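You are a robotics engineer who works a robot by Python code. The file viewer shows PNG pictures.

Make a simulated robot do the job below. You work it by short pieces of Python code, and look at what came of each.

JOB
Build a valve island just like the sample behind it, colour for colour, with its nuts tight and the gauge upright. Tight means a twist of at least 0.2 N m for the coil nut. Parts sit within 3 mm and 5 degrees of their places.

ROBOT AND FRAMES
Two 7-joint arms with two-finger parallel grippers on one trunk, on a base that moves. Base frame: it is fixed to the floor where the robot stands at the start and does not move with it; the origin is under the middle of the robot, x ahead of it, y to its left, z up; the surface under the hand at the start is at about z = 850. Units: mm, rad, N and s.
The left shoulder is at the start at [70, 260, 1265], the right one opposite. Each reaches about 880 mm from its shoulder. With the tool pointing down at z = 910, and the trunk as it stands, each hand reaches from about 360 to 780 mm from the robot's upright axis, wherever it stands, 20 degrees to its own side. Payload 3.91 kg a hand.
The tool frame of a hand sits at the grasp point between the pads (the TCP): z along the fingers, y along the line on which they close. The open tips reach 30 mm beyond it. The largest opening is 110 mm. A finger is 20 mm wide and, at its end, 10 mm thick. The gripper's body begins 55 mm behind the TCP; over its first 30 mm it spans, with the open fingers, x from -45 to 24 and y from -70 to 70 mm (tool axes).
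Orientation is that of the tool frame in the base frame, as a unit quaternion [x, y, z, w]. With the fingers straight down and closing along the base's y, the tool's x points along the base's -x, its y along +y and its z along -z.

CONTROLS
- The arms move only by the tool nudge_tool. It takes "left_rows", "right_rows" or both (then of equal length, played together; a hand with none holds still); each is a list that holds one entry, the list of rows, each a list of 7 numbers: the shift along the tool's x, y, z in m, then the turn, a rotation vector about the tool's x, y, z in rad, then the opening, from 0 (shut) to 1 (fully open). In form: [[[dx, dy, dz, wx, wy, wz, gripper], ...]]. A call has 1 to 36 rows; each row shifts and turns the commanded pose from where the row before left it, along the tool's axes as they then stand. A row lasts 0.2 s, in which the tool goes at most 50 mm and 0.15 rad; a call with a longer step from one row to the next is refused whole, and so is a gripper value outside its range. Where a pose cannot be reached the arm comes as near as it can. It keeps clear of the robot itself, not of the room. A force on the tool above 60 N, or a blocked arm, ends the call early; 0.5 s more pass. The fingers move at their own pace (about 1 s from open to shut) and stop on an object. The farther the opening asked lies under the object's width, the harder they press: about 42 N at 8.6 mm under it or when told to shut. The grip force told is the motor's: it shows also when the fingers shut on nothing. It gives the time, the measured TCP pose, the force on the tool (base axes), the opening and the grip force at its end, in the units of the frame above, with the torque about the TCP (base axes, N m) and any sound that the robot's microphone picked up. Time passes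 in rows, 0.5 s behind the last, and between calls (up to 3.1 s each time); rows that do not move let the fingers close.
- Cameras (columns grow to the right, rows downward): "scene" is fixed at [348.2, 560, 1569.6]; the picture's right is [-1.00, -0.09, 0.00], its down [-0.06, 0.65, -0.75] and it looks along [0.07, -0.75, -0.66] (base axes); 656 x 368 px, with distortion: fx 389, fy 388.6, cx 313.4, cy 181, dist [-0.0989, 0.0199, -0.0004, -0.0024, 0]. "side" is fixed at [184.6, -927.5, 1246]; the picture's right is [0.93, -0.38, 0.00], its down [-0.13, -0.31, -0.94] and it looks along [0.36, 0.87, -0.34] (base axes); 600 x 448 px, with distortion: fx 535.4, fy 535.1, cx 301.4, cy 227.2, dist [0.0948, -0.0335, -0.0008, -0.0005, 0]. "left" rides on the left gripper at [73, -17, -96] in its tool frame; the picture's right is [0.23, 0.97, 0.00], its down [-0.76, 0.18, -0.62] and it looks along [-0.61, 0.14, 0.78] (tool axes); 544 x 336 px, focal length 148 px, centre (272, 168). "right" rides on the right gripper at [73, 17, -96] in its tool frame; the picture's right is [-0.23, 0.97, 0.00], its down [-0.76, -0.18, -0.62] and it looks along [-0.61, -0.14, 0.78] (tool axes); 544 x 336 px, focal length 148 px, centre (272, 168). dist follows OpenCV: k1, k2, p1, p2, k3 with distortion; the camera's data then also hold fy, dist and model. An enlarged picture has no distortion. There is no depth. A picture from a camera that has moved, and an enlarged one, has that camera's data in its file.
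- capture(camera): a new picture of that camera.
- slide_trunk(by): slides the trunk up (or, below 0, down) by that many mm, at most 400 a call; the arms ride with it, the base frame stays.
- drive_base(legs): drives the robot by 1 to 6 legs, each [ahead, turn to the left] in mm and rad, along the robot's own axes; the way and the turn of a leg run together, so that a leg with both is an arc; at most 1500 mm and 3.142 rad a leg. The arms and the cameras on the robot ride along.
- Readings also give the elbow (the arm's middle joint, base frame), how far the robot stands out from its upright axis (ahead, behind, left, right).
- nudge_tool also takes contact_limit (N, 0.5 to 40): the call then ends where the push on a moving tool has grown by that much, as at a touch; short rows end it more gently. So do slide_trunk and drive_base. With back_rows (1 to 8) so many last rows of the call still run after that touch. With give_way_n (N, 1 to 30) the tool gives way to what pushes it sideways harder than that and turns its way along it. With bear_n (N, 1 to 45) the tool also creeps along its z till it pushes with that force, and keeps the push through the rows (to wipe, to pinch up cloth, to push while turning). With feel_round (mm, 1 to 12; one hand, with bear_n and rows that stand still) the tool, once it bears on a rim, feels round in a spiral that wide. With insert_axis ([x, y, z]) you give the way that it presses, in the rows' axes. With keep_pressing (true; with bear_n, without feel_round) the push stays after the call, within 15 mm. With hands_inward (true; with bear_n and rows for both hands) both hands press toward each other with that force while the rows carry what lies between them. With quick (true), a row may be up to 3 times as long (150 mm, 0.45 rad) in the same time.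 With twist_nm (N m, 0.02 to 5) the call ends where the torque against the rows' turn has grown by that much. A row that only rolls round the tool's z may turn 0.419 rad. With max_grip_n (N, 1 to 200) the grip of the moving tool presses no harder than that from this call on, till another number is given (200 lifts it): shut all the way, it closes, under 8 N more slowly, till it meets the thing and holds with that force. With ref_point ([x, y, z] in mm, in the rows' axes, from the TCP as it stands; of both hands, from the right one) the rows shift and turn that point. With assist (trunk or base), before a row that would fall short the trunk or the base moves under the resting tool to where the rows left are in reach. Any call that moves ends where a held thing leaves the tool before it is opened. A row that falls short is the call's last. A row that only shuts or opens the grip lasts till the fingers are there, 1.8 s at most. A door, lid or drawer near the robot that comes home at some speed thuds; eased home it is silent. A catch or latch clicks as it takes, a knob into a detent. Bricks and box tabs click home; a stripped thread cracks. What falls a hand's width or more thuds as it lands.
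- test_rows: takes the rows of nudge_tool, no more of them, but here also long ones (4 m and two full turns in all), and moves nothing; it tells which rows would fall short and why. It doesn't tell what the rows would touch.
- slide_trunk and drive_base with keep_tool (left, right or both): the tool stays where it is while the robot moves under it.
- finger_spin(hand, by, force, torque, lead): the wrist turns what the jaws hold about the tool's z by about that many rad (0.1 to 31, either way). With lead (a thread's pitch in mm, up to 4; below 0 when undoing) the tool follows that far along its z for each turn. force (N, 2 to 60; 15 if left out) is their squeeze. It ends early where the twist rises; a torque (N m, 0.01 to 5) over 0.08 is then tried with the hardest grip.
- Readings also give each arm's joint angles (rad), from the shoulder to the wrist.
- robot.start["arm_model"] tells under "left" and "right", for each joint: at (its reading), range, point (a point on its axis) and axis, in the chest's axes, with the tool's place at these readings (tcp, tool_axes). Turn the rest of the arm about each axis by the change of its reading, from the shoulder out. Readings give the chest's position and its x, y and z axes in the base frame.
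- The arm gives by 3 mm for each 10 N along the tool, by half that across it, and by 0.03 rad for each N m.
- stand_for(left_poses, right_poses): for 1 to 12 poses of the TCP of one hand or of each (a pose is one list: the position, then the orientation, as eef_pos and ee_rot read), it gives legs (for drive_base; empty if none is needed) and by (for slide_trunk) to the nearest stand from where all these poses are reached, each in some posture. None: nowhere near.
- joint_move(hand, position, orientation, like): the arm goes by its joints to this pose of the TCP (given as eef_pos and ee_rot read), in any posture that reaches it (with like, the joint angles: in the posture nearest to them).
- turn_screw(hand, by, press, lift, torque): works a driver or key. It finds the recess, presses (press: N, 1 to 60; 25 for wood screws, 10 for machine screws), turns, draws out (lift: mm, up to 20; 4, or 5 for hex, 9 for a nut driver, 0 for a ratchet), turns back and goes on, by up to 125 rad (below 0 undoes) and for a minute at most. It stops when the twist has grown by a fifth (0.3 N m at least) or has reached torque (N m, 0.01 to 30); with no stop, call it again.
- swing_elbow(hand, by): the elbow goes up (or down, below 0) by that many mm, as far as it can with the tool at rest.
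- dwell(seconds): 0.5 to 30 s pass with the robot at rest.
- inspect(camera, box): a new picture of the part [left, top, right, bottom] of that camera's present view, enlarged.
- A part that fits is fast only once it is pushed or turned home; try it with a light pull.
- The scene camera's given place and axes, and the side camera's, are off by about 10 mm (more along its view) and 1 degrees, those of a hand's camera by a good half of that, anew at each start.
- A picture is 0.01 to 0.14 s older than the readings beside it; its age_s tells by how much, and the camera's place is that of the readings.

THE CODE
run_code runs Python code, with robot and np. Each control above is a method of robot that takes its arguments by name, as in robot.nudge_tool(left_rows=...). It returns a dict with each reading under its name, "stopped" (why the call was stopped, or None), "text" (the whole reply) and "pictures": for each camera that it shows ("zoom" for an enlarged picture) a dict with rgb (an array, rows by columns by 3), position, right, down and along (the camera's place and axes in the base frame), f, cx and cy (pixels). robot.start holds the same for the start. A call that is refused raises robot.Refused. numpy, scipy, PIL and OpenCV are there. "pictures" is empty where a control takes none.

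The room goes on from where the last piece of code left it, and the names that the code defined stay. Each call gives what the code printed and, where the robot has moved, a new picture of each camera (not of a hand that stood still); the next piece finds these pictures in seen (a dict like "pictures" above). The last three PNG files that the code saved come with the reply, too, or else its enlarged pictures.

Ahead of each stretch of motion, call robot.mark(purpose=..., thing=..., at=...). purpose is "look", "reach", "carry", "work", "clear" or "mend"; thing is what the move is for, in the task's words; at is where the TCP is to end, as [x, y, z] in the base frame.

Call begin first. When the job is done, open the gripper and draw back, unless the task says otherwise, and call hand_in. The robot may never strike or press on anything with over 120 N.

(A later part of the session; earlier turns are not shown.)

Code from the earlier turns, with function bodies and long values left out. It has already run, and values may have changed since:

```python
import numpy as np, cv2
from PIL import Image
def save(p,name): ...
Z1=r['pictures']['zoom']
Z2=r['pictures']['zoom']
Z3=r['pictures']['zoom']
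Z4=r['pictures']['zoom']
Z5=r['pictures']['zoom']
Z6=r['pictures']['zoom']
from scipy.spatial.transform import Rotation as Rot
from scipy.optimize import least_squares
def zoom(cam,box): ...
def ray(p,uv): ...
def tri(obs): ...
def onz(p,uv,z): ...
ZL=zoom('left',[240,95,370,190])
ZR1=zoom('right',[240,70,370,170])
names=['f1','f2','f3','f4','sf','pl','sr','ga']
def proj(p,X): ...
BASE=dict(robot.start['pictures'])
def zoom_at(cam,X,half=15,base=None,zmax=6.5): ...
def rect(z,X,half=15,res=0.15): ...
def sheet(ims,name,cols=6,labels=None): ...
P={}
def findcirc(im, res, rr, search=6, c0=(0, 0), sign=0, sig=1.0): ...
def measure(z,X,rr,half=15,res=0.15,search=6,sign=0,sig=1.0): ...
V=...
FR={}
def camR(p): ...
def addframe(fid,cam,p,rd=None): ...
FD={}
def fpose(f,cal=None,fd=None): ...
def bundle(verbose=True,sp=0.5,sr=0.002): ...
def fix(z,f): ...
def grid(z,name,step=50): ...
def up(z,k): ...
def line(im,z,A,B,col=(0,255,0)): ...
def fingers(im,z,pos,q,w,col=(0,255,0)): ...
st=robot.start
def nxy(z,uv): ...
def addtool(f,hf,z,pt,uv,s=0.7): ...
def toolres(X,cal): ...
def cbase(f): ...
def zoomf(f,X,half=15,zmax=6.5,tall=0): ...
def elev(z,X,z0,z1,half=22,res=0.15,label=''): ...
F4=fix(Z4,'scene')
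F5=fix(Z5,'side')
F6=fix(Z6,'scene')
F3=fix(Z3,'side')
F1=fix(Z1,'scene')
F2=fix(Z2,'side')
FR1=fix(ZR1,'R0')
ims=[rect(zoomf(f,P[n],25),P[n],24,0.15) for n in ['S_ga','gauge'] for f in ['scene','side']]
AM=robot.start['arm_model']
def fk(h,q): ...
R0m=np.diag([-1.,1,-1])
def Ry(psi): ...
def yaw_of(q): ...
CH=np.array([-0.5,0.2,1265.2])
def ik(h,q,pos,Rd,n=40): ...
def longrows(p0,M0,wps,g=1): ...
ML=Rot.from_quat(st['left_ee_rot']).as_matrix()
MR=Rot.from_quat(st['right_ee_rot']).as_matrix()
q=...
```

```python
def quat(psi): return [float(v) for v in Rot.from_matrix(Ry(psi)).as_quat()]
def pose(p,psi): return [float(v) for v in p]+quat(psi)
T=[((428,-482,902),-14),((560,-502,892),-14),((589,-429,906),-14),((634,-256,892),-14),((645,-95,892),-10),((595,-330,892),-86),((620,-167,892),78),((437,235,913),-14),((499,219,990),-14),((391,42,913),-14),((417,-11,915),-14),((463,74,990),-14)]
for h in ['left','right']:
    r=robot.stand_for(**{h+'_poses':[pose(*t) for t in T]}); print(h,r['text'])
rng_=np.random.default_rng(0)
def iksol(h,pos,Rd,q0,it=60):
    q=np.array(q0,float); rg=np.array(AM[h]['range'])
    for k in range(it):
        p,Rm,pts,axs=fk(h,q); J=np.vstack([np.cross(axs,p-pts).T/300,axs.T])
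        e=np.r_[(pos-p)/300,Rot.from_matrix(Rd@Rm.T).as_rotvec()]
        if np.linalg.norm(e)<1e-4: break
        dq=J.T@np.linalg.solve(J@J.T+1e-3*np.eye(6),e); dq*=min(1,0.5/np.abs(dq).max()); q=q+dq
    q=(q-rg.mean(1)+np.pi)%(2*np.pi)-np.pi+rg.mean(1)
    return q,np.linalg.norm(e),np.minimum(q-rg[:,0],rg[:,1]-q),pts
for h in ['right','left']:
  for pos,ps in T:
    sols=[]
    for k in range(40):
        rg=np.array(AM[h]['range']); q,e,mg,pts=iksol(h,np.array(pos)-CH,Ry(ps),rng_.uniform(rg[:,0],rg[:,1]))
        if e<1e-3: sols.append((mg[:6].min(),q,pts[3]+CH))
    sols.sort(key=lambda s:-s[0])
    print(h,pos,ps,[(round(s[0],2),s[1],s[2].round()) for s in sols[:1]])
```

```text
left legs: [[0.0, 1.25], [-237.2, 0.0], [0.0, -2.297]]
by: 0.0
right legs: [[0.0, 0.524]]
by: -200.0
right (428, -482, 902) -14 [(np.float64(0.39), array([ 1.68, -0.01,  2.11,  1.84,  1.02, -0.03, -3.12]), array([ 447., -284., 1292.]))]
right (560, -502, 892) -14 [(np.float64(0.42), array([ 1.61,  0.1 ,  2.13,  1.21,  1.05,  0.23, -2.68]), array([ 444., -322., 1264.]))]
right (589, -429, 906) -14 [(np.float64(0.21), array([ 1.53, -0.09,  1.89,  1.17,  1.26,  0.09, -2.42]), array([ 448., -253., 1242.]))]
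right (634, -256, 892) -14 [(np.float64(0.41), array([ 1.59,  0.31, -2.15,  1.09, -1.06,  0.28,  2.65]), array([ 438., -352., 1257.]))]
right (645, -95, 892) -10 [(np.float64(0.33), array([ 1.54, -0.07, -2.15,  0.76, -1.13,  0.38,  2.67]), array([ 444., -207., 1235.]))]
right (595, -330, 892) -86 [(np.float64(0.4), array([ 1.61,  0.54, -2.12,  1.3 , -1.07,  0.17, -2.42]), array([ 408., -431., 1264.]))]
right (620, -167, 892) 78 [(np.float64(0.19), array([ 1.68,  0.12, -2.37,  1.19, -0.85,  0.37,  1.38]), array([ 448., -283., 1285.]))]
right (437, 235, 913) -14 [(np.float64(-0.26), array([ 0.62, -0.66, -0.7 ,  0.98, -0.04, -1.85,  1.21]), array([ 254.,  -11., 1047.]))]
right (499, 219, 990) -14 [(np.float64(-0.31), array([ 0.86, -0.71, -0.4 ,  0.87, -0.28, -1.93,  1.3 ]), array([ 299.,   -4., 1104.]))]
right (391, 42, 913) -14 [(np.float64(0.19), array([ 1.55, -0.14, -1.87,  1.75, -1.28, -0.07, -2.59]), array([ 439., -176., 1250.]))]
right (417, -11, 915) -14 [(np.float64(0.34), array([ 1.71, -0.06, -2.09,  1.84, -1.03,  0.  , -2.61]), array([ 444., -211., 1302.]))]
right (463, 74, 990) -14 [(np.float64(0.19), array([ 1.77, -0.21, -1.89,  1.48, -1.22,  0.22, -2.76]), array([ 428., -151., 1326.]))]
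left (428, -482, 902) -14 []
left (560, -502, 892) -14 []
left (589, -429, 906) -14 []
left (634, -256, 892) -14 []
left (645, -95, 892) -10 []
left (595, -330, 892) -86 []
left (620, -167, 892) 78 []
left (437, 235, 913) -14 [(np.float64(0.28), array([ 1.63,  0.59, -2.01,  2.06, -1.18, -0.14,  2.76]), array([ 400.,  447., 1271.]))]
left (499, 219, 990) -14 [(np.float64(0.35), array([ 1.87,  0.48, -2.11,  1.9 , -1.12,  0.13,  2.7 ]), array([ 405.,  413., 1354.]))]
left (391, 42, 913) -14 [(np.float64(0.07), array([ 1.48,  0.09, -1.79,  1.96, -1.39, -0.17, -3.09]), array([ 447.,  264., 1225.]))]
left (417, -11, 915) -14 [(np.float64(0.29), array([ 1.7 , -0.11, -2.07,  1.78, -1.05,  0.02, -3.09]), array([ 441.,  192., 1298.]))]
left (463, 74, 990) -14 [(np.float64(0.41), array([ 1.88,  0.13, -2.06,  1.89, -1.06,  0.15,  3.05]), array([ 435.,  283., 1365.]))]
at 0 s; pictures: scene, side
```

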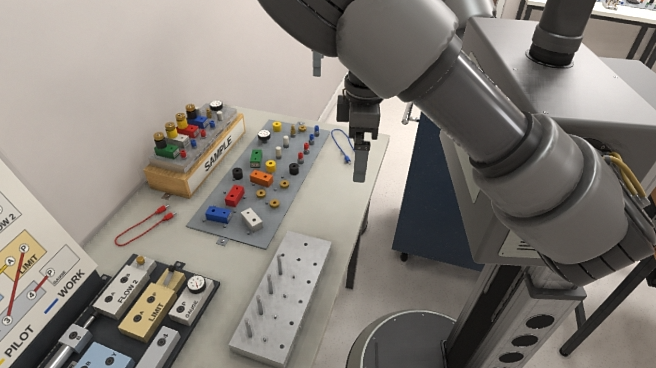

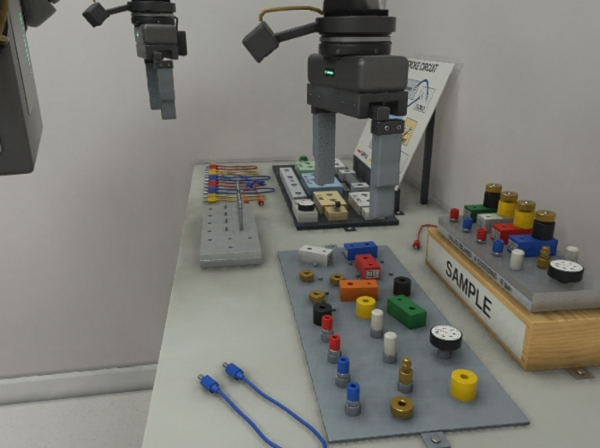

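```python
def rodr(a,t):
    K=np.array([[0,-a[2],a[1]],[a[2],0,-a[0]],[-a[1],a[0],0]]); return np.eye(3)+np.sin(t)[:,None,None]*K+(1-np.cos(t))[:,None,None]*(K@K)
def fkb(h,Q):
    m=AM[h]; N=len(Q); Rm=np.tile(np.eye(3),(N,1,1)); t=np.zeros((N,3)); pts=[];axs=[]
    for i in range(7):
        a=np.array(m['axis'][i],float);a/=np.linalg.norm(a); p=np.array(m['point'][i],float)
        pts.append(Rm@p+t); axs.append(Rm@a); E=rodr(a,Q[:,i]-m['at'][i]); t=np.einsum('nij,nj->ni',Rm,p-E@p)+t; Rm=Rm@E
    return Rm@np.array(m['tcp'])+t, Rm@np.array(m['tool_axes']).T, np.stack(pts,1), np.stack(axs,1)
def ikb(h,POS,RD,Q,it=40):
    Q=Q.copy()
    for k in range(it):
        p,Rm,pts,axs=fkb(h,Q); J=np.concatenate([np.cross(axs,p[:,None]-pts)/300,axs],2).transpose(0,2,1)
        e=np.concatenate([(POS-p)/300,Rot.from_matrix(RD@Rm.transpose(0,2,1)).as_rotvec()],1)
        dq=np.einsum('nji,nj->ni',J,np.linalg.solve(J@J.transpose(0,2,1)+2e-3*np.eye(6),e[...,None])[...,0])
        Q+=dq*np.minimum(1,0.5/(np.abs(dq).max(1)+1e-9))[:,None]
    rg=np.array(AM[h]['range']); Q=(Q-rg.mean(1)+np.pi)%(2*np.pi)-np.pi+rg.mean(1)
    return Q,np.linalg.norm(e,axis=1),np.minimum(Q-rg[:,0],rg[:,1]-Q),pts
TT=[(428,-482,902),(428,-482,960),(560,-502,892),(634,-256,892),(645,-95,892),(440,-200,970),(391,42,913),(391,42,970),(437,235,913),(437,235,970),(499,219,915),(499,219,1000),(463,74,1000)]
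def sweep(h,th,dz,bx=0,by=0,N=250,TT=TT):
    Rb=Rot.from_euler('z',th,degrees=True).as_matrix(); rg=np.array(AM[h]['range'])
    POS=np.repeat((np.array(TT)-[bx,by,1265+dz])@Rb,N,0); RD=np.tile(Rb.T@Ry(-14),(len(POS),1,1))
    lo=np.array([-0.5,-0.4,-2.5,0.3,-1.4,-2,-3]);hi=np.array([2.5,1.8,1.0,2.4,1.0,1.0,3])
    Q,e,mg,pts=ikb(h,POS,RD,rng_.uniform(lo,hi,(len(POS),7)))
    m=np.where(e<3e-3,mg[:,:6].min(1),-9)
    return Q.reshape(len(TT),N,7),m.reshape(len(TT),N),pts.reshape(len(TT),N,7,3)
for dz in(-100,0,80,160):
  for th in(10,20,30,40):
    Q,m,pts=sweep('right',th,dz)
    out=np.where((Q[...,2]<-1.5)&(Q[...,0]>0.9)&(Q[...,1]<1.35),m,-9).max(1); out2=np.where((Q[...,2]<-1.5)&(Q[...,0]>0.9),m,-9).max(1)
    dn=np.where((Q[...,0]<1.2)&(Q[...,1]<1.2)&(np.abs(Q[...,2])<1.7)&(np.abs(Q[...,5])<1.75),m,-9).max(1)
    print(dz,th,'out',out.clip(-1).round(1),'min',out2.min().round(2),'\n      down',dn.clip(-1).round(1))
```

```text
-100 10 out [-0.9 -0.4  0.2  0.3  0.4  0.2  0.4  0.4 -0.  -0.  -0.  -0.1  0.4] min -0.15 
      down [-0.7 -0.9 -0.3 -0.6 -1.  -0.9 -0.7 -0.7 -1.  -1.  -1.  -1.  -1. ]
-100 20 out [-1.  -1.  -0.5  0.3  0.4  0.   0.3  0.3  0.2  0.2  0.2  0.2  0.5] min -0.42 
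      down [-0.6 -0.9 -0.7 -0.4 -0.6 -0.8 -0.6 -0.7 -0.6 -1.  -1.  -1.  -1. ]
-100 30 out [-1.  -1.  -1.   0.2  0.3 -0.2  0.1  0.1  0.4  0.4  0.4  0.4  0.4] min -0.78 
      down [-0.3 -0.8 -0.6 -0.4 -0.5 -0.5 -0.6 -0.7 -0.6 -0.9 -0.6 -1.  -1. ]
-100 40 out [-1.  -1.  -1.  -1.   0.2 -1.  -0.  -0.1  0.4  0.4  0.4  0.4  0.2] min -0.82 
      down [-0.3 -0.6 -0.3 -0.7 -0.3 -0.8 -0.6 -0.9 -0.5 -0.9 -0.6 -1.  -1. ]
0 10 out [-0.3 -0.9  0.4  0.4  0.4  0.2  0.3  0.4 -0.1 -0.1 -0.1 -0.1  0.4] min -0.09 
      down [-0.3 -0.5  0.1 -0.1 -0.2 -0.4 -0.4 -0.6 -0.2 -0.5 -0.1 -1.  -0.6]
0 20 out [-1.  -1.  -0.4  0.4  0.4  0.1  0.4  0.3  0.2  0.2  0.2  0.2  0.4] min 0.07 
      down [-0.2 -0.4 -0.2 -0.  -0.2 -0.3 -0.4 -0.6 -0.3 -0.5 -0.3 -0.6 -0.6]
0 30 out [-1.  -1.  -1.   0.4  0.4 -0.1  0.2  0.1  0.3  0.4  0.4  0.4  0.4] min -0.06 
      down [-0.1 -0.2 -0.2 -0.1 -0.1 -0.4 -0.3 -0.5 -0.4 -0.5 -0.4 -0.5 -0.6]
0 40 out [-1.  -1.  -1.  -1.   0.4 -0.7  0.1 -0.   0.4  0.4  0.4  0.4  0.2] min -0.2 
      down [-0.1 -0.2 -0.  -0.3  0.1 -0.6 -0.3 -0.4 -0.3 -0.5 -0.3 -0.6 -0.5]
80 10 out [ 0.3 -0.1  0.5  0.5  0.4  0.3  0.4  0.4 -0.1 -0.1 -0.2 -0.1  0.4] min -0.18 
      down [-0.  -0.2  0.4  0.2  0.3 -0.1 -0.  -0.3 -0.1 -0.1 -0.1 -0.1 -0.4]
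80 20 out [-1.  -1.   0.6  0.5  0.5  0.2  0.4  0.4  0.2  0.2  0.2  0.2  0.4] min 0.16 
      down [ 0.1 -0.2  0.1  0.3  0.2 -0.1 -0.1 -0.3  0.  -0.2  0.  -0.3 -0.4]
80 30 out [-1.  -1.  -1.   0.5  0.5  0.1  0.4  0.3  0.4  0.4  0.4  0.4  0.4] min 0.09 
      down [ 0.1 -0.   0.1  0.4  0.2 -0.2 -0.  -0.2 -0.  -0.3 -0.  -0.4 -0.4]
80 40 out [-1.  -1.  -1.  -0.1  0.5 -0.5  0.3  0.1  0.4  0.4  0.4  0.4  0.3] min 0.01 
      down [-0.  -0.1  0.1 -0.1  0.4 -0.4 -0.  -0.2 -0.  -0.3  0.  -0.3 -0.3]
160 10 out [ 0.7  0.6  0.6  0.5  0.5  0.4  0.4  0.4 -0.3 -0.2 -0.5 -0.2  0.4] min -0.53 
      down [ 0.4  0.1  0.5  0.5  0.5  0.2  0.1 -0.  -0.1 -0.1 -0.1 -0.1 -0. ]
160 20 out [-0.2 -1.   0.7  0.6  0.5  0.4  0.4  0.4  0.1  0.1  0.1  0.2  0.4] min 0.08 
      down [ 0.4  0.2  0.5  0.5  0.4  0.2  0.1 -0.   0.1  0.1  0.1  0.  -0.1]
160 30 out [-1.  -1.   0.   0.6  0.6  0.3  0.4  0.4  0.3  0.3  0.4  0.4  0.4] min 0.27 
      down [ 0.3  0.2  0.4  0.6  0.4  0.3  0.1 -0.   0.2  0.1  0.3 -0.  -0.1]
160 40 out [-1.  -1.  -0.5  0.8  0.6  0.   0.5  0.3  0.5  0.5  0.5  0.4  0.4] min 0.14 
      down [ 0.2  0.   0.4  0.4  0.5  0.1  0.1 -0.   0.2  0.1  0.3 -0.   0. ]
at 0 s; pictures: none, as the robot has not moved
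```

```python
def show(h,th,dz,TT,N=500):
    Q,m,pts=sweep(h,th,dz,N=N,TT=TT)
    Rb=Rot.from_euler('z',th,degrees=True).as_matrix()
    for i,t in enumerate(TT):
        ok=(m[i]>0)&(Q[i,:,2]<0.8)&(Q[i,:,4]<0.3); q=Q[i,ok]; mm=m[i,ok]; el=pts[i,ok,3]@Rb.T+[0,0,1265+dz]
        print(t,ok.sum())
        if not ok.sum(): continue
        o=np.argsort(el[:,2])
        for k in o[np.linspace(0,len(o)-1,6).astype(int)]: print('    ',q[k],round(mm[k],2),el[k].round())
show('right',22,130,[(428,-482,902),(428,-482,960),(440,-340,960),(440,-200,970),(420,-50,970),(437,235,913),(499,219,1000)])
```

```text
(428, -482, 902) 185
     [-0.54  0.96  0.44  1.65 -1.42 -0.53  1.94] 0.04 [ 204. -540. 1204.]
     [-0.42  1.54 -0.54  1.76 -0.62 -0.18  2.3 ] 0.73 [ 316. -560. 1359.]
     [ 0.27  1.55 -1.26  1.76 -0.6  -0.17  2.31] 0.75 [ 321. -558. 1363.]
     [ 0.67  1.55 -1.66  1.76 -0.59 -0.17  2.31] 0.75 [ 323. -557. 1364.]
     [ 1.01  1.55 -2.02  1.76 -0.58 -0.17  2.32] 0.55 [ 325. -557. 1365.]
     [ 1.52  1.54 -2.55  1.76 -0.55 -0.17  2.33] 0.02 [ 329. -555. 1368.]
(428, -482, 960) 166
     [-0.72  1.1   0.56  1.82 -1.45 -0.39  2.14] 0.02 [ 213. -566. 1260.]
     [ 1.41  1.7  -2.15  1.88 -0.85 -0.19  2.3 ] 0.41 [ 280. -576. 1382.]
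     [ 0.92  1.68 -1.74  1.89 -0.76 -0.17  2.33] 0.62 [ 294. -571. 1397.]
     [ 0.54  1.68 -1.41  1.89 -0.71 -0.16  2.35] 0.62 [ 303. -567. 1406.]
     [ 0.04  1.7  -1.    1.9  -0.62 -0.14  2.38] 0.61 [ 319. -560. 1419.]
     [-0.93  2.   -0.53  1.92 -0.06 -0.09  2.58] 0.23 [ 415. -490. 1461.]
(440, -340, 960) 161
     [-0.07  1.22 -0.26  2.09 -1.46 -0.47  2.73] 0.0 [ 313. -534. 1255.]
     [ 0.29  1.38 -0.83  2.1  -1.2  -0.42  2.76] 0.27 [ 344. -537. 1310.]
     [ 0.67  1.41 -1.28  2.11 -1.09 -0.41  2.77] 0.37 [ 358. -534. 1332.]
     [ 1.02  1.42 -1.68  2.11 -1.02 -0.39  2.78] 0.4 [ 368. -530. 1346.]
     [ 1.37  1.4  -2.11  2.12 -0.93 -0.38  2.8 ] 0.4 [ 380. -524. 1362.]
     [ 1.72  1.33 -2.56  2.12 -0.79 -0.37  2.82] 0.01 [ 400. -510. 1386.]
(440, -200, 970) 92
     [ 0.92  1.02 -1.37  2.21 -1.47 -0.48 -2.96] 0.0 [ 445. -432. 1265.]
     [ 1.03  1.03 -1.53  2.21 -1.38 -0.47 -2.96] 0.09 [ 454. -429. 1282.]
     [ 1.21  1.02 -1.78  2.21 -1.25 -0.46 -2.95] 0.22 [ 469. -422. 1309.]
     [ 1.33  1.   -1.97  2.22 -1.15 -0.45 -2.94] 0.3 [ 479. -414. 1329.]
     [ 1.53  0.93 -2.27  2.22 -0.96 -0.44 -2.93] 0.29 [ 497. -392. 1364.]
     [ 1.68  0.81 -2.56  2.22 -0.74 -0.43 -2.91] 0.0 [ 514. -357. 1399.]
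(420, -50, 970) 55
     [ 1.2   0.56 -1.71  2.11 -1.45 -0.44 -2.54] 0.02 [ 518. -259. 1269.]
     [ 1.32  0.53 -1.89  2.12 -1.3  -0.42 -2.52] 0.17 [ 528. -248. 1301.]
     [ 1.41  0.5  -2.03  2.13 -1.17 -0.4  -2.51] 0.29 [ 535. -234. 1326.]
     [ 1.51  0.45 -2.19  2.13 -1.03 -0.38 -2.49] 0.37 [ 540. -215. 1355.]
     [ 1.57  0.4  -2.31  2.14 -0.92 -0.37 -2.47] 0.26 [ 541. -198. 1375.]
     [ 1.69  0.27 -2.54  2.14 -0.67 -0.34 -2.44] 0.02 [ 536. -154. 1414.]
(437, 235, 913) 245
     [ 0.44 -0.3  -0.57  1.21  0.01 -1.73  1.26] 0.1 [ 275.  -30. 1083.]
     [ 0.46 -0.33 -0.39  1.15 -0.63 -1.73  1.75] 0.07 [ 283.  -22. 1091.]
     [ 0.68 -0.32 -0.41  0.82 -1.41 -1.54  2.55] 0.05 [ 343.   -3. 1137.]
     [ 1.05 -0.21 -1.4   0.83 -1.4  -0.56 -3.14] 0.06 [ 417.    4. 1218.]
     [ 1.27 -0.24 -1.97  0.98 -1.14 -0.06 -2.82] 0.16 [ 434.   23. 1278.]
     [ 1.5  -0.39 -2.55  1.14 -0.64  0.29 -2.37] 0.01 [ 417.   62. 1347.]
(499, 219, 1000) 140
     [ 0.57 -0.3  -0.43  1.3  -0.01 -1.94  1.16] 0.07 [ 314.  -18. 1108.]
     [ 0.56 -0.33 -0.33  1.29 -0.26 -1.94  1.33] 0.07 [ 309.  -11. 1110.]
     [ 1.32 -0.12 -1.58  0.97 -1.44 -0.22 -3.01] 0.02 [ 467.   -9. 1301.]
     [ 1.4  -0.13 -1.77  1.03 -1.33 -0.06 -2.92] 0.14 [ 471.   -6. 1324.]
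     [ 1.59 -0.2  -2.22  1.17 -0.96  0.26 -2.64] 0.2 [ 465.   13. 1385.]
     [ 1.72 -0.3  -2.53  1.25 -0.62  0.41 -2.4 ] 0.03 [ 445.   37. 1423.]
at 0 s; pictures: none, as the robot has not moved
```

```python
RD=dict(robot.start)
def upd(r,pr=True,h='right'):
    global RD
    RD={**RD,**{k:v for k,v in r.items() if k not in('pictures',)}}
    for k,v in r.get('pictures',{}).items():
        if k in('left','right'): BASE[k]=v
    if pr:
        extra=[l for l in r['text'].split('\n') if not l.startswith(('time','left_','right_','trunk travel','robot x','stands out','chest'))]
        M=Rot.from_quat(r[h+'_ee_rot']).as_matrix()
        print('t',r['time'],'pos',r[h+'_eef_pos'],'yaw %.1f'%yaw_of(r[h+'_ee_rot']),'tilt',np.round(M[:2,2]*1000,0),'F',r[h+'_ft_force'],'T',r[h+'_torque'],'w',r[h+'_gripper_width'],'g',r[h+'_grip_force'],'q',r[h+'_joint angles'],'chest z',r['chest position'][2],'| stopped:',r['stopped'],'|',' '.join(extra))
    return r
def smooth_path(W,rad):
    # polyline with rounded corners; W: n x k (first three columns are the position)
    W=np.array(W,float); out=[W[0]]
    rad=np.broadcast_to(rad,(len(W),))
    for i in range(1,len(W)-1):
        a,b,c=W[i-1],W[i],W[i+1]; la=np.linalg.norm((b-a)[:3]); lc=np.linalg.norm((c-b)[:3])
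        fa=min(rad[i]/max(la,1e-6),1.0 if i==1 else 0.5); fc=min(rad[i]/max(lc,1e-6),1.0 if i==len(W)-2 else 0.5)
        p=b+(a-b)*fa; q=b+(c-b)*fc
        for t in np.linspace(0,1,15): out.append((1-t)**2*p+2*t*(1-t)*b+t*t*q)
    out.append(W[-1]); return np.array(out)
def mkrows(h,wps,rad=30,v=44,vr=0.135,start=None,vend=6,v0=12,acc=14,level=True,maxrows=36):
    # wps: (x,y,z,yaw in deg (unwrapped from the present yaw), opening mm)
    p0=np.array(RD[h+'_eef_pos'] if start is None else start[0],float); M0=Rot.from_quat(RD[h+'_ee_rot']).as_matrix() if start is None else start[1]
    y0=yaw_of(Rot.from_matrix(M0).as_quat()); y0+=360*np.round((YAW[h]-y0)/360)
    tilt=Rot.from_matrix(M0@Ry(y0).T).as_rotvec()
    W=[list(p0)+[y0,OPEN[h]]]+[list(w) for w in wps]
    C=smooth_path(W,rad); d=np.diff(C,axis=0)
    ds=np.maximum(np.linalg.norm(d[:,:3],axis=1),np.abs(np.radians(d[:,3]))*v/vr)+1e-6; s=np.r_[0,np.cumsum(ds)]; L=s[-1]
    n=1
    while True:
        k=np.arange(n); st_=np.minimum(np.minimum(v0+acc*k,vend+acc*(n-1-k)*0.8),v)
        if st_.sum()>=L: break
        n+=1
    S_=np.cumsum(st_)*L/st_.sum(); X=np.stack([np.interp(S_,s,C[:,j]) for j in range(5)],1)
    rows=[];p=p0;M=M0
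    for x,ss in zip(X,S_):
        f=max(0,1-ss/L*1.5) if level else 1
        M1=Rot.from_rotvec(tilt*f).as_matrix()@Ry(x[3])
        rows.append([float(u) for u in list(M.T@(x[:3]-p)/1000)+list(Rot.from_matrix(M.T@M1).as_rotvec())+[np.clip(x[4]/110,0,1)]]); p=x[:3];M=M1
    assert len(rows)<=maxrows,len(rows)
    return rows,X
YAW={'left':0.,'right':0.}; OPEN={'left':110.,'right':110.}
def test(h,rows):
    return robot.test_rows(**{h+'_rows':[rows]})['text']
def play(h,rows,X=None,**kw):
    r=robot.nudge_tool(**{h+'_rows':[rows]},**kw)
    if X is not None: YAW[h]=X[-1,3]
    OPEN[h]=rows[-1][6]*110
    return upd(r,h=h)
for tg in [(430,400,1060,45),(400,430,1040,60),(450,380,1040,45)]:
    rows,X=mkrows('left',[(440,150,1120,20,110),tg+(110,)],rad=150); print(tg,len(rows),test('left',rows))
    q,e,pts=ik('left',st['left_joint angles'],tg[:3],Ry(tg[3])); print(q,e,pts[3])
```

```text
(430, 400, 1060, 45) 14 every row is in reach
[ 2.11  1.02 -2.11  2.11 -1.37  0.2  -2.89] 1.318779568250668e-11 [ 267.61  568.35 1365.61]
(400, 430, 1040, 60) 15 every row is in reach
[ 2.1   1.14 -2.12  2.17 -1.4   0.14 -2.68] 1.6623274483544557e-11 [ 233.92  593.9  1342.26]
(450, 380, 1040, 45) 14 every row is in reach
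[ 2.05  0.94 -2.13  2.06 -1.3   0.17 -2.86] 1.1404013903187294e-11 [ 294.98  549.75 1363.09]
at 0 s; pictures: scene, side
```

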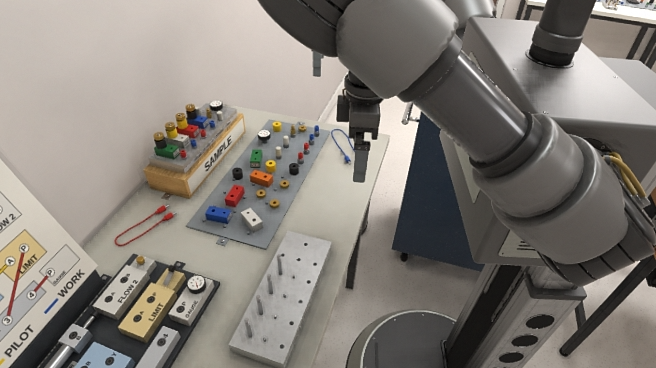

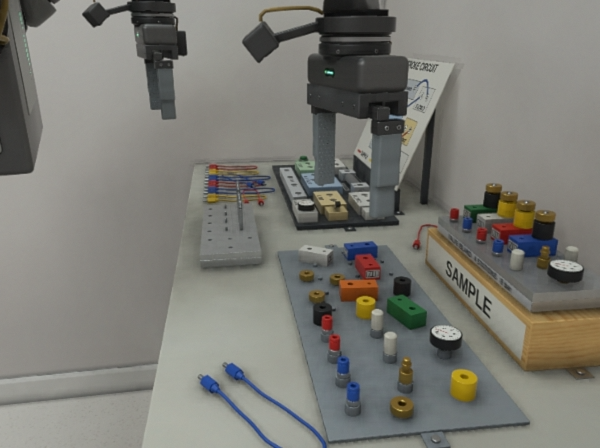

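```python
robot.mark(purpose='reach',thing='blue fitting',at=[569,-257,1130])
upd(robot.drive_base(legs=[[0,0.42]])); print(RD['robot x, y, heading'],RD['left_eef_pos'])
Rb=Rot.from_euler('z',0.42).as_matrix(); YAW['left']=24
w1=Rb@[440,150,1120]; w2=Rb@[430,385,1050]
rows,X=mkrows('left',[tuple(w1)+(44,110),tuple(w2)+(76,110)],rad=150); t=test('left',rows); print(t)
if 'every row' in t:
    robot.mark(purpose='clear',thing='idle left hand, out of the way of the valve island',at=[float(v) for v in w2])
    play('left',rows,X); print(RD['left_elbow'])
    robot.mark(purpose='reach',thing='blue fitting',at=[578,-257,1250])
    upd(robot.slide_trunk(by=120)); print(RD['robot x, y, heading'],RD['chest position'],RD['chest axes'],RD['trunk travel left (down, up)'])
```

```text
t 2.1 pos [579.2, -253.7, 1129.4] yaw 24.0 tilt [0. 0.] F [0.2, 0.0, 0.1] T [-0.02, -0.02, 0.02] w 110.2 g 0.1 q [-0.447, 2.279, 0.286, 2.014, -1.045, 0.45, 2.402] chest z 1265.2 | stopped: None | 
[4.7, 0.8, 0.422] [295.4, 115.8, 1157.7]
every row is in reach
t 5.4 pos [235.8, 527.0, 1049.5] yaw 76.0 tilt [-0. -3.] F [-0.8, -0.7, 0.0] T [-0.02, 0.0, 0.02] w 110.1 g 0.0 q [2.1, 0.979, -2.15, 2.136, -1.306, 0.175, -2.71] chest z 1265.7 | stopped: None | left joints allow a turn about the tool's z of: [0.175, -5.585]
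[25.9, 627.2, 1367.8]
t 7.5 pos [578.9, -255.1, 1247.4] yaw 24.0 tilt [0. 0.] F [0.8, 0.3, -0.7] T [-0.01, -0.01, 0.0] w 110.2 g 0.1 q [-0.447, 2.279, 0.286, 2.016, -1.045, 0.45, 2.403] chest z 1384.6 | stopped: None | 
[4.7, 0.8, 0.42] [0.2, -0.5, 1384.6] [[0.9125, 0.409, -0.0005], [-0.409, 0.9125, 0.0001], [0.0005, 0.0001, 1.0]] [-895.0, 45.0]
at 7 s; pictures: scene, right, left, side
```

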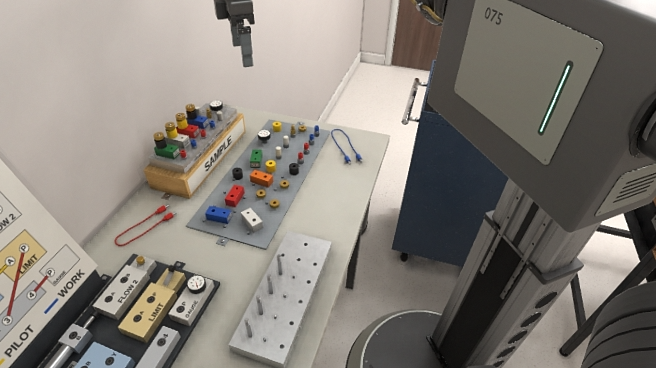

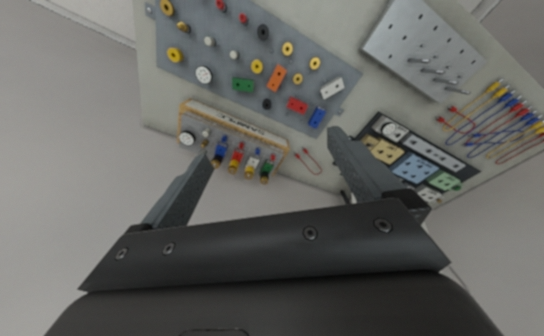

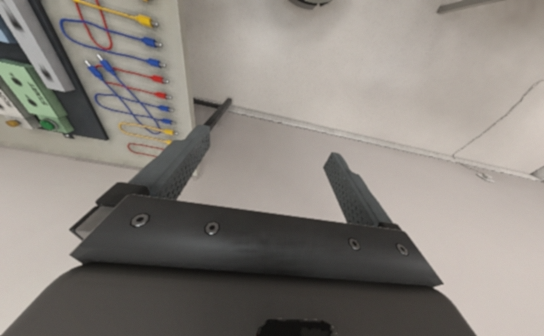

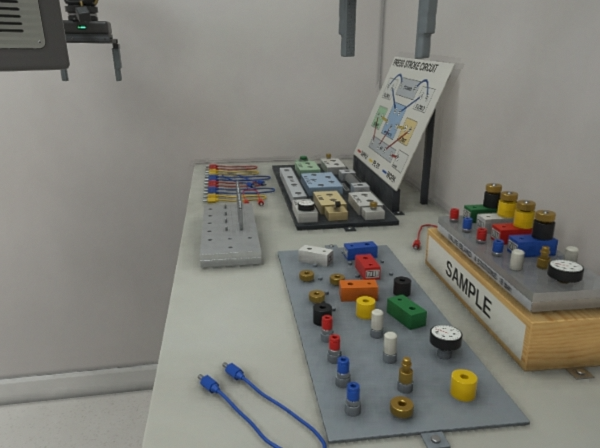

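```python
RNOM={}
for n in names: RNOM[n]=4.3
for n in ['b1','b2','r1','r2']: RNOM[n]=7.0
for n in ['nut0','nut1','nut2','nut3']: RNOM[n]=12.55
for n in ['ycoil0','ycoil1','kcoil0','kcoil1']: RNOM[n]=14.0
for n in V: RNOM[n]=4.62 if 'big' in n else 3.1
RNOM['gauge']=18.2
ACTIVE=set(RNOM)
CNT=[0]
def newframe(h='right'):
    r=robot.capture(camera=h); p=r['pictures'][h]; BASE[h]=p
    CNT[0]+=1; f='%s%d'%(h[0].upper(),CNT[0])
    rd=r if h+'_eef_pos' in r else RD
    addframe(f,h,p,rd); FR[f]['w']=rd[h+'_gripper_width']; return f
def toolpose(f):
    F=FR[f]; e=FD.get(f,np.zeros(6)); return F['tcp']+e[:3], Rot.from_rotvec(e[3:]).as_matrix()@Rot.from_quat(F['q']).as_matrix()
def hidden(f,X,r):
    # is the sight line to X (radius r) cut by fingers or gripper body?
    if FR[f]['tcp'] is None: return False
    c,_=fpose(f); t,M=toolpose(f); w=FR[f]['w']
    for dx,dy in[(0,0),(r,0),(-r,0),(0,r),(0,-r)]:
        L=(c+np.linspace(0,1,200)[:,None]*(np.array(X)+[dx,dy,0]-c)-t)@M
        th=np.where(L[:,2]>2,10,16)
        if ((np.abs(L[:,0])<12)&(np.abs(L[:,1])>w/2-1)&(np.abs(L[:,1])<w/2+th+1)&(L[:,2]<31)&(L[:,2]>-60)).any(): return True
        if ((L[:,0]<26)&(L[:,0]>-45)&(np.abs(L[:,1])<72)&(L[:,2]<-53)&(L[:,2]>-90)).any(): return True
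    return False
def observe(f,ns=None,search=3,show='a.png',maxd=600,tol=0.45):
    p=cbase(f); H,W=p['rgb'].shape[:2]; ims=[];lab=[];Zs=[]
    for n in sorted(ACTIVE if ns is None else ns):
        X=P[n]; d=X-p['position']
        if d@p['along']<20 or np.linalg.norm(d)>maxd: continue
        r=RNOM[n]; uv=proj(p,np.array([X+[a*(r+2),b*(r+2),0] for a,b in[(1,0),(-1,0),(0,1),(0,-1)]]))
        if uv.min()<2 or (uv[:,0]>W-2).any() or (uv[:,1]>H-2).any() or (ns is None and hidden(f,X,r*0.8)): continue
        half=max(r+search+2,10); C=np.array([X+[a*half,b*half,0] for a in(-1,1) for b in(-1,1)])
        for z in Zs:
            q=proj(z,C)
            if q.min()>0 and (q[:,0]<z['rgb'].shape[1]).all() and (q[:,1]<z['rgb'].shape[0]).all(): break
        else:
            z=zoomf(f,X,half); Zs.append(z)
        m=measure(z,X,(r-0.3,r+0.3),half,half/75,search=search)
        ok=abs(m['r']-r)<tol and m['sc']>0.7
        if ok: FR[f]['obs'][n]=m['xy']
        ims.append(m['im']); lab.append('%s %.1f %.1f%s'%(n,m['r'],m['sc'],'' if ok else ' X'))
    if show and ims: sheet(ims,show,8,lab)
    return list(FR[f]['obs'])
f=newframe(); print(FR[f]['tcp'],FR[f]['pos'],RD['right_eef_pos'])
observe(f,search=4); sd=bundle()
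```

```text
[ 578.9 -255.1 1247.4] [ 506.6 -268.5 1344.9] [578.9, -255.1, 1247.4]
scene [-6.3 -6.   1.1] [-6.3  9.7  3.1] sd [1.5 0.9 1.6]
side [ 0.6 -6.   7.5] [-0.3  0.9  3.4] sd [1.2 0.7 1.2]
left [ 0.2 -2.3  8.8] [0.2 0.8 3.9] sd [0.7 0.7 0.7]
right [ 6.9 -4.9  8.3] [  3.4 -11.2   1.3] sd [0.5 0.5 0.6]
scene 31 rms 0.09 max 0.22 nut1 
side 31 rms 0.05 max 0.10 kcoil0 
L0 8 rms 0.05 max 0.09 f1 (array([-0.1, -0.2,  0.1]), array([ 0.3,  0.1, -0.3]))
R0 20 rms 0.07 max 0.17 r1 (array([ 0. ,  0. , -0.2]), array([-1.4,  1.2, -0.1]))
R1 24 rms 0.07 max 0.16 nut1 (array([-0.1,  0.3,  0.3]), array([ 1.3, -0.4, -0.9]))
at 7 s; pictures: a.png
```

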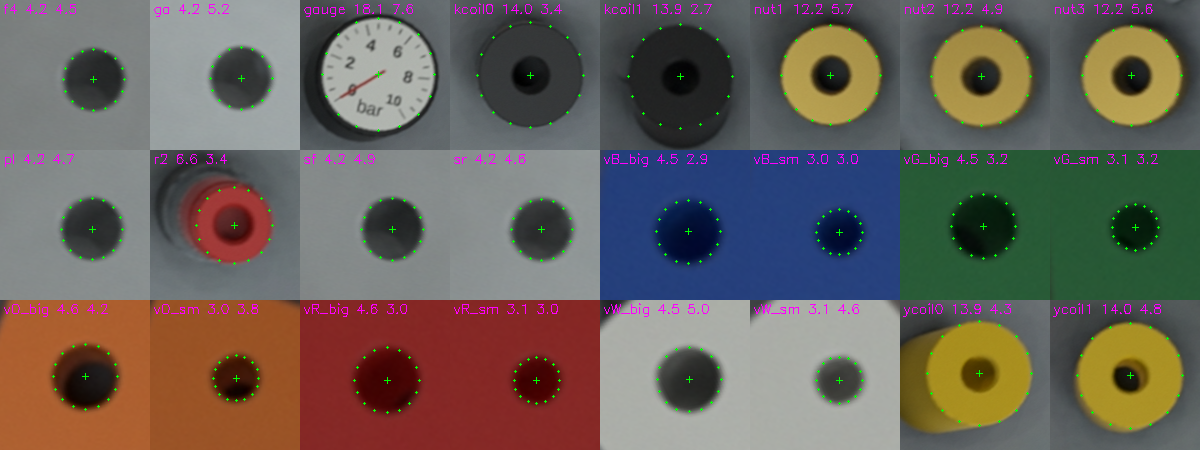

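```python
def tochest(p,M=None):
    A=np.array(RD['chest axes']).T; c=np.array(RD['chest position'])
    return A.T@(np.array(p)-c), (None if M is None else A.T@M)
pc,Mc=tochest([P['b1'][0],P['b1'][1],965],Ry(76))
q,e,mg,pts=iksol('right',pc,Mc,[0.95,1.65,-1.8,1.88,-0.76,-0.17,0.7]); print(q,e,mg)
tg=[float(P['b1'][0]),float(P['b1'][1]),965.]
robot.mark(purpose='reach',thing='blue fitting',at=tg)
upd(robot.joint_move(hand='right',position=tg,orientation=quat(76),like=[float(v) for v in q])); YAW['right']=76
f=newframe(); observe(f); sd=bundle()
```

```text
[ 0.96  1.75 -1.78  1.93 -0.77 -0.16  0.76] 3.174345042029933e-05 [2.   0.81 0.78 0.58 0.7  1.85 2.24]
t 11.2 pos [427.6, -482.5, 964.1] yaw 76.0 tilt [6. 2.] F [0.5, 0.0, -0.3] T [-0.01, 0.03, 0.0] w 110.2 g 0.2 q [0.864, 1.759, -1.705, 1.936, -0.738, -0.148, 0.766] chest z 1382.5 | stopped: None | 
scene [-5.6 -5.9  0.2] [-6.5  8.5  2.1] sd [1.4 0.9 1.5]
side [ 1.8 -5.8  7.5] [-0.1 -0.2  2.2] sd [1.1 0.7 1. ]
left [ 0.1 -2.3  9. ] [0.1 1.9 3. ] sd [0.7 0.7 0.7]
right [ 7.2 -4.9  8.1] [  1.8 -10.8  -0.2] sd [0.4 0.5 0.6]
scene 31 rms 0.08 max 0.22 nut1 
side 31 rms 0.06 max 0.11 kcoil0 
L0 8 rms 0.04 max 0.07 f1 (array([-0.1, -0.1,  0.1]), array([ 0.3,  0.1, -0.1]))
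R0 20 rms 0.08 max 0.19 r1 (array([ 0.4, -0.1, -0.5]), array([-1. ,  1.2, -0.1]))
R1 24 rms 0.07 max 0.17 nut1 (array([0. , 0.3, 0.1]), array([ 1.7, -0.5, -0.8]))
R2 5 rms 0.11 max 0.17 ycoil0 (array([-0.7,  0. ,  0.7]), array([-0.2, -0.5,  0.1]))
at 11 s; pictures: scene, right, side, a.png
```

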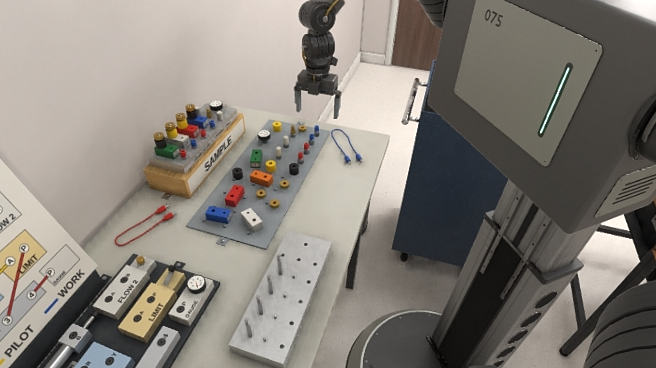

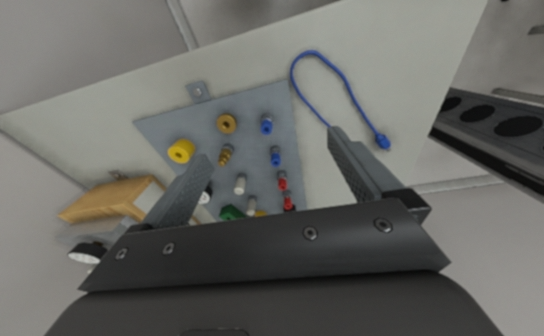

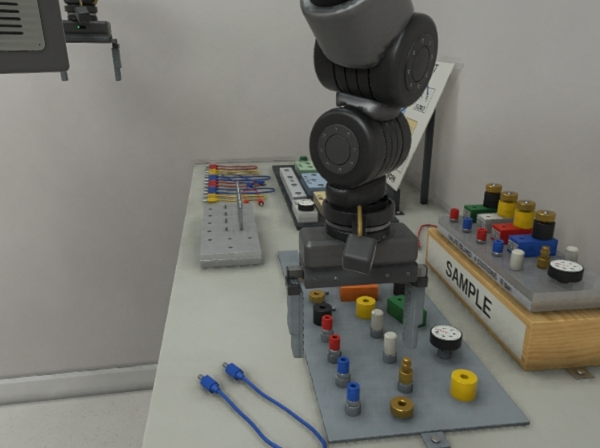

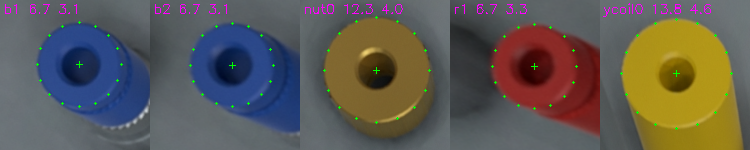

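```python
def tl(wps):
    return robot.test_rows(right_rows=longrows(RD['right_eef_pos'],Rot.from_quat(RD['right_ee_rot']).as_matrix(),wps))['text']
print(tl([((428,-482,902),76),((428,-482,965),76),((440,-200,975),110),((425,186,965),166),((425,186,913),166),((425,186,965),166),((440,-434,965),76),((440,-434,902),76),((440,-434,965),76),((437,235,965),166),((437,235,913),166)]))
print(tl([((560,-502,960),76),((560,-502,892),76),((560,-502,1000),76),((499,219,1010),166),((499,219,915),166),((499,219,1000),166),((645,-95,960),170),((645,-95,892),170),((645,-95,960),170),((595,-330,960),94),((595,-330,892),94),((620,-167,960),200),((620,-167,892),258),((560,-86,892),312)]))
for n in P: print(n,P[n],sd.get(n))
```

```text
every row is in reach
every row is in reach
f1 [436.95 234.75 876.95] [0.85 0.83 0.59]
f2 [424.97 186.23 876.94] [0.79 0.8  0.59]
f3 [412.94 137.67 876.98] [0.73 0.73 0.58]
f4 [400.96  89.19 876.95] [0.68 0.7  0.58]
sf [391.42  42.08 876.97] [0.63 0.63 0.57]
pl [428.25  32.95 876.98] [0.62 0.63 0.57]
sr [465.13  23.88 876.98] [0.63 0.64 0.57]
ga [417.22 -11.64 876.97] [0.58 0.6  0.57]
b1 [ 428.78 -482.37  887.72] [0.5  0.44 0.56]
b2 [ 440.72 -433.92  887.71] [0.47 0.43 0.56]
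r1 [ 452.74 -385.46  887.73] [0.45 0.43 0.56]
r2 [ 464.82 -336.85  887.78] [0.44 0.42 0.56]
nut0 [ 477.3  -504.59  866.77] [0.53 0.47 0.59]
ycoil0 [ 560.96 -502.05  877.83] [0.56 0.51 0.6 ]
gauge [ 589.32 -429.39  888.51] [0.53 0.49 0.62]
kcoil0 [ 478.9  -290.57  877.75] [0.44 0.43 0.58]
ycoil1 [ 546.41 -296.68  877.86] [0.47 0.46 0.59]
kcoil1 [ 634.67 -256.48  877.85] [0.54 0.54 0.61]
nut1 [ 497.36 -227.74  866.8 ] [0.46 0.46 0.58]
nut2 [ 554.35 -184.04  866.8 ] [0.5  0.51 0.58]
nut3 [ 512.51 -150.65  866.77] [0.5  0.51 0.58]
vG_big [ 596.36 -342.58  878.03] [0.5 0.5 0.6]
vG_sm [ 594.29 -312.71  878.04] [0.5 0.5 0.6]
vO_big [ 551.11 -237.47  878.07] [0.47 0.48 0.59]
vO_sm [ 579.34 -247.6   878.04] [0.49 0.49 0.6 ]
vR_big [ 623.8  -153.99  878.02] [0.56 0.57 0.6 ]
vR_sm [ 617.69 -183.37  878.09] [0.54 0.55 0.6 ]
vB_big [658.4  -96.9  878.05] [0.62 0.64 0.61]
vB_sm [628.81 -92.11 878.04] [0.6  0.62 0.6 ]
vW_big [549.68 -75.43 878.03] [0.56 0.58 0.59]
vW_sm [569.77 -97.61 878.03] [0.55 0.57 0.59]
st1 [498.99 218.81 939.84] None
st2 [486.57 170.52 940.32] None
st3 [474.86 122.59 940.28] None
st4 [462.92  74.49 939.57] None
pin1 [470.08 226.23 886.22] None
pin2 [457.61 177.51 885.74] None
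pin3 [446.06 129.8  885.65] None
pin4 [433.72  80.58 885.59] None
sil1 [ 517.2  -411.28  891.74] None
sil2 [ 531.54 -351.92  891.26] None
plug [ 503.05 -469.89  895.86] None
S_n4 [ 782.03 -375.37 1009.42] None
S_n1 [ 818.64 -229.37 1009.46] None
S_ga [ 736.38 -460.59  970.23] None
S_f4 [ 719.54 -360.23  969.8 ] None
S_f1 [ 756.31 -214.04  970.04] None
S_sf [ 711.13 -405.61  972.92] None
S_pl [ 747.68 -415.27  977.5 ] None
S_v4 [ 753.73 -366.74  970.15] None
S_v1 [ 790.37 -221.13  971.51] None
at 11 s; pictures: scene, side
```

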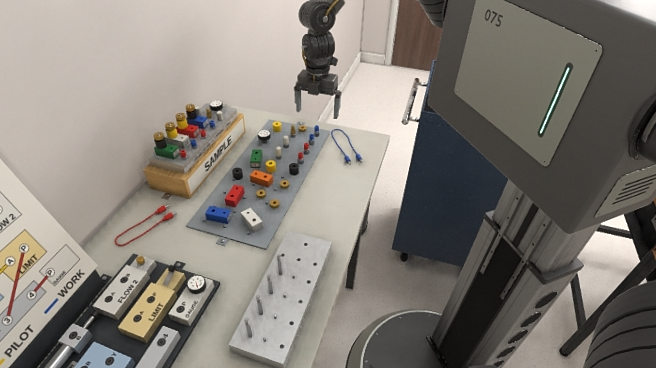

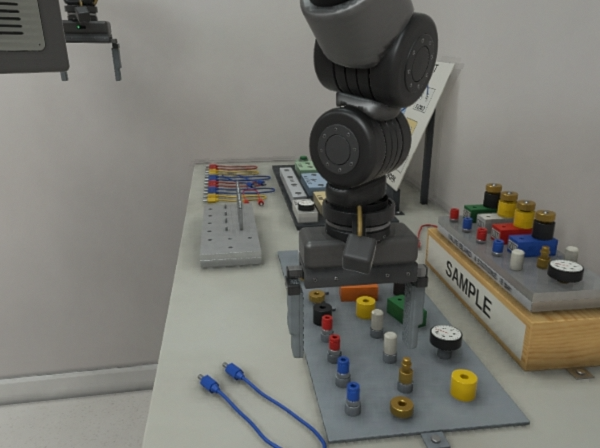

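```python
def startpose(f): return toolpose(f)
OPEN['right']=28.
X0=P['b1']; tg=[float(X0[0]),float(X0[1]),901.5]
rows,X=mkrows('right',[(tg[0],tg[1],925,76,28),tuple(tg)+(76,28)],start=startpose(f),v=16,v0=8,vend=4,acc=6,rad=10); print(len(rows))
robot.mark(purpose='reach',thing='blue fitting',at=tg)
play('right',rows,X)
f=newframe(); observe(f,show='a.png'); sd=bundle(); t,M=toolpose(f); print(t, M.T@(P['b1']-t))
z=zoomf(f,[t[0],t[1],880],25); im=np.ascontiguousarray(z['rgb']).copy(); fingers(im,z,t,Rot.from_matrix(M).as_quat(),FR[f]['w']); Image.fromarray(im).save('b.png')
z=zoomf('side',[t[0],t[1],880],25,tall=20); im=np.ascontiguousarray(z['rgb']).copy(); fingers(im,z,t,Rot.from_matrix(M).as_quat(),FR[f]['w'])
z=zoomf('scene',[t[0],t[1],880],25,tall=20); im2=np.ascontiguousarray(z['rgb']).copy(); fingers(im2,z,t,Rot.from_matrix(M).as_quat(),FR[f]['w']); sheet([im,im2],'c.png',2)
```

```text
6
t 12.8 pos [428.7, -483.6, 900.3] yaw 76.0 tilt [-3. -2.] F [0.2, 0.4, -0.2] T [-0.01, -0.02, 0.01] w 27.4 g 0.0 q [0.78, 1.614, -1.803, 1.794, -0.56, -0.157, 0.752] chest z 1382.5 | stopped: None | right joints allow a turn about the tool's z of: [2.269, -3.665]
scene [-5.7 -5.8 -0.1] [-6.5  8.7  2.1] sd [1.4 0.9 1.5]
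side [ 1.7 -5.7  7.2] [-0.1 -0.1  2.4] sd [1.  0.7 0.9]
left [ 0.1 -2.3  9. ] [0.3 2.  3.2] sd [0.7 0.7 0.7]
right [ 7.2 -4.8  8. ] [  2. -11.  -0.] sd [0.4 0.5 0.6]
scene 31 rms 0.08 max 0.22 nut1 
side 31 rms 0.05 max 0.11 kcoil0 
L0 8 rms 0.04 max 0.06 f1 (array([-0.1, -0.1,  0.1]), array([ 0.3,  0.1, -0.2]))
R0 20 rms 0.09 max 0.19 r1 (array([ 0.4, -0.2, -0.5]), array([-1. ,  1.2, -0. ]))
R1 24 rms 0.07 max 0.17 nut1 (array([0. , 0.3, 0.1]), array([ 1.8, -0.6, -0.7]))
R2 5 rms 0.11 max 0.16 ycoil0 (array([-0.8, -0. ,  0.6]), array([-0.2, -0.3,  0.2]))
R3 3 rms 0.04 max 0.05 b1 (array([0.1, 0.1, 0.2]), array([-0.1, -0.2, -0.2]))
[ 428.81 -483.52  900.54] [-1.01  0.32 12.94]
at 13 s; pictures: scene, right, side, a.png, b.png, c.png
```

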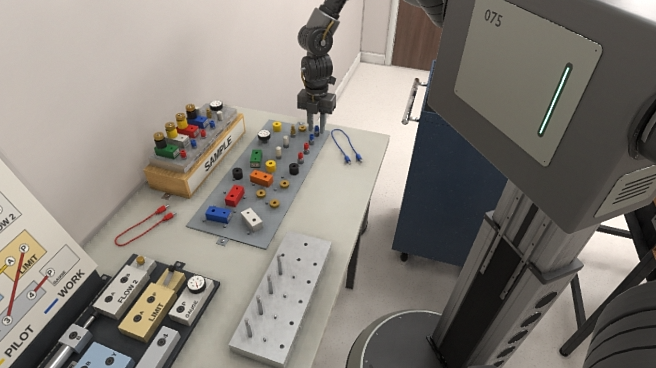

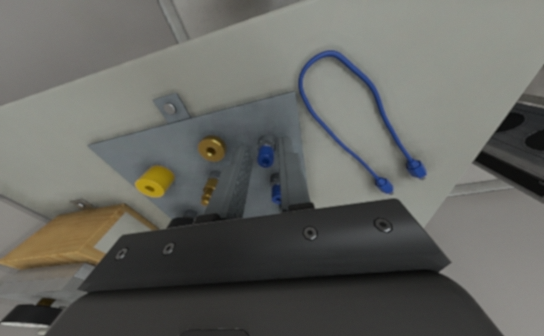

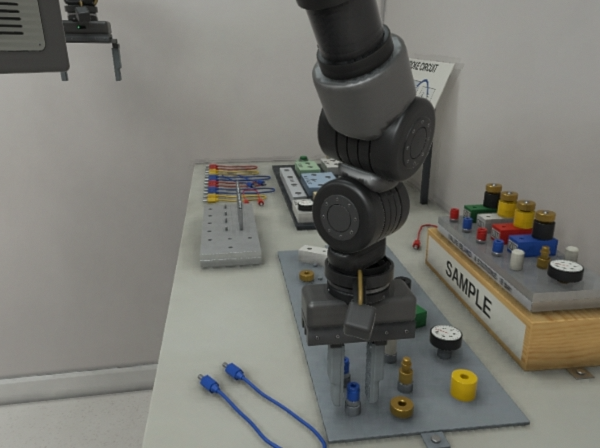

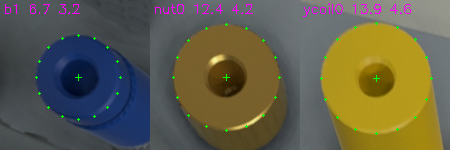

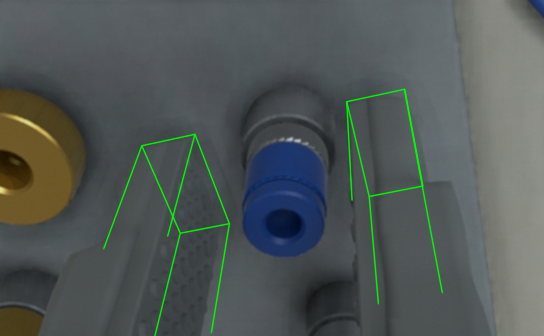

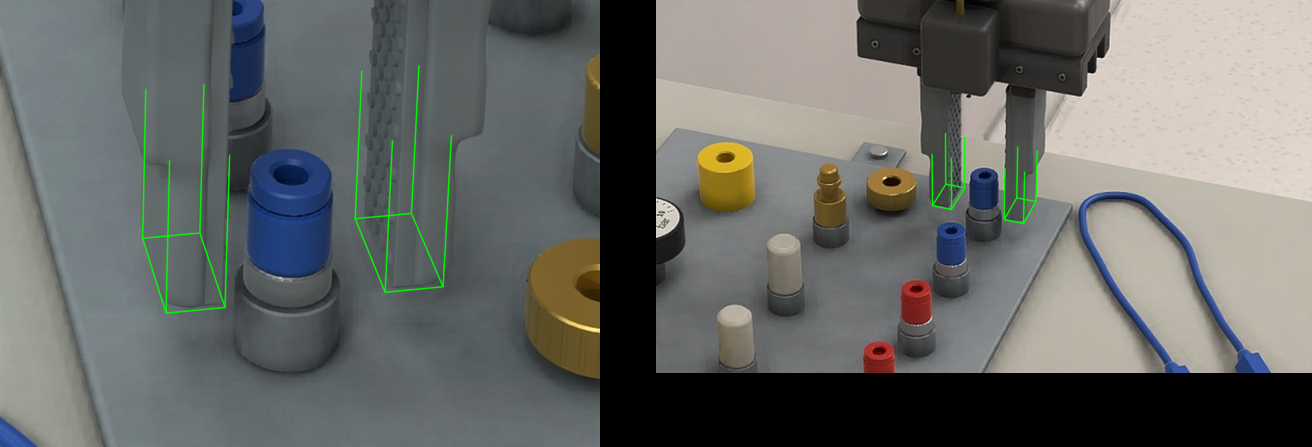

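```python
def grip(w=0,**kw):
    return play('right',[[0,0,0,0,0,0,w/110]],**kw)
grip(0)
f=newframe(); ACTIVE.discard('b1'); observe(f,show=None)
def pnp(f,sp=0.6,sr=0.0025,pr=True):
    F=FR[f]; ns=list(F['obs']); X=np.array([P[n] for n in ns]).reshape(-1,3); xy=np.array([F['obs'][n] for n in ns]).reshape(-1,2)
    def res(e,det=False):
        p,Rm=fpose(f,None,e); Y=(X-p)@Rm; r=(Y[:,:2]/Y[:,2:]-xy)*Y[:,2:]*(Y[:,2:]/np.linalg.norm(Y,axis=1,keepdims=True))
        return r if det else np.r_[r.ravel()/0.15,e/np.array([sp]*3+[sr]*3)]
    o=least_squares(res,np.zeros(6),x_scale=[1,1,1,.003,.003,.003],loss='soft_l1',f_scale=2.0); FD[f]=o.x
    e=np.linalg.norm(res(o.x,True),axis=1)
    if pr: print(f,'pnp',dict(zip(ns,np.round(e,2).tolist())),'corr',o.x[:3],(o.x[3:]*1000).round(1))
    return toolpose(f)
t,M=pnp(f); print(t,M.T@(P['b1']-t))
def inhand(f,pt,r,search=3,half=None,show='b.png'):
    # measure a circle near tool point pt (its height is kept); gives its tool coordinates
    t,M=toolpose(f); X=t+M@np.array(pt,float); half=half or max(r+search+2,10)
    m=measure(zoomf(f,X,half),X,(r-.3,r+.3),half,half/100,search=search)
    if show: Image.fromarray(m['im']).save(show)
    return M.T@(m['Y']-t),m
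H,m=inhand(f,M.T@(P['b1']-t),6.8); print(H,m['r'],m['Y'])
```

```text
t 13.5 pos [428.7, -483.7, 900.2] yaw 76.0 tilt [-3. -2.] F [0.2, 0.5, 0.1] T [-0.03, 0.0, 0.0] w 13.5 g 41.7 q [0.78, 1.614, -1.803, 1.792, -0.56, -0.157, 0.752] chest z 1382.5 | stopped: None | right joints allow a turn about the tool's z of: [2.269, -3.665]
R4 pnp {'nut0': 0.01, 'ycoil0': 0.01} corr [0.16 0.02 0.18] [-0.  -0.3 -0.1]
[ 428.86 -483.68  900.38] [-1.16  0.41 12.78]
[-1.14 -0.81 12.78] 6.7364175924841 [ 429.89 -482.81  887.6 ]
at 14 s; pictures: scene, right, side, b.png
```

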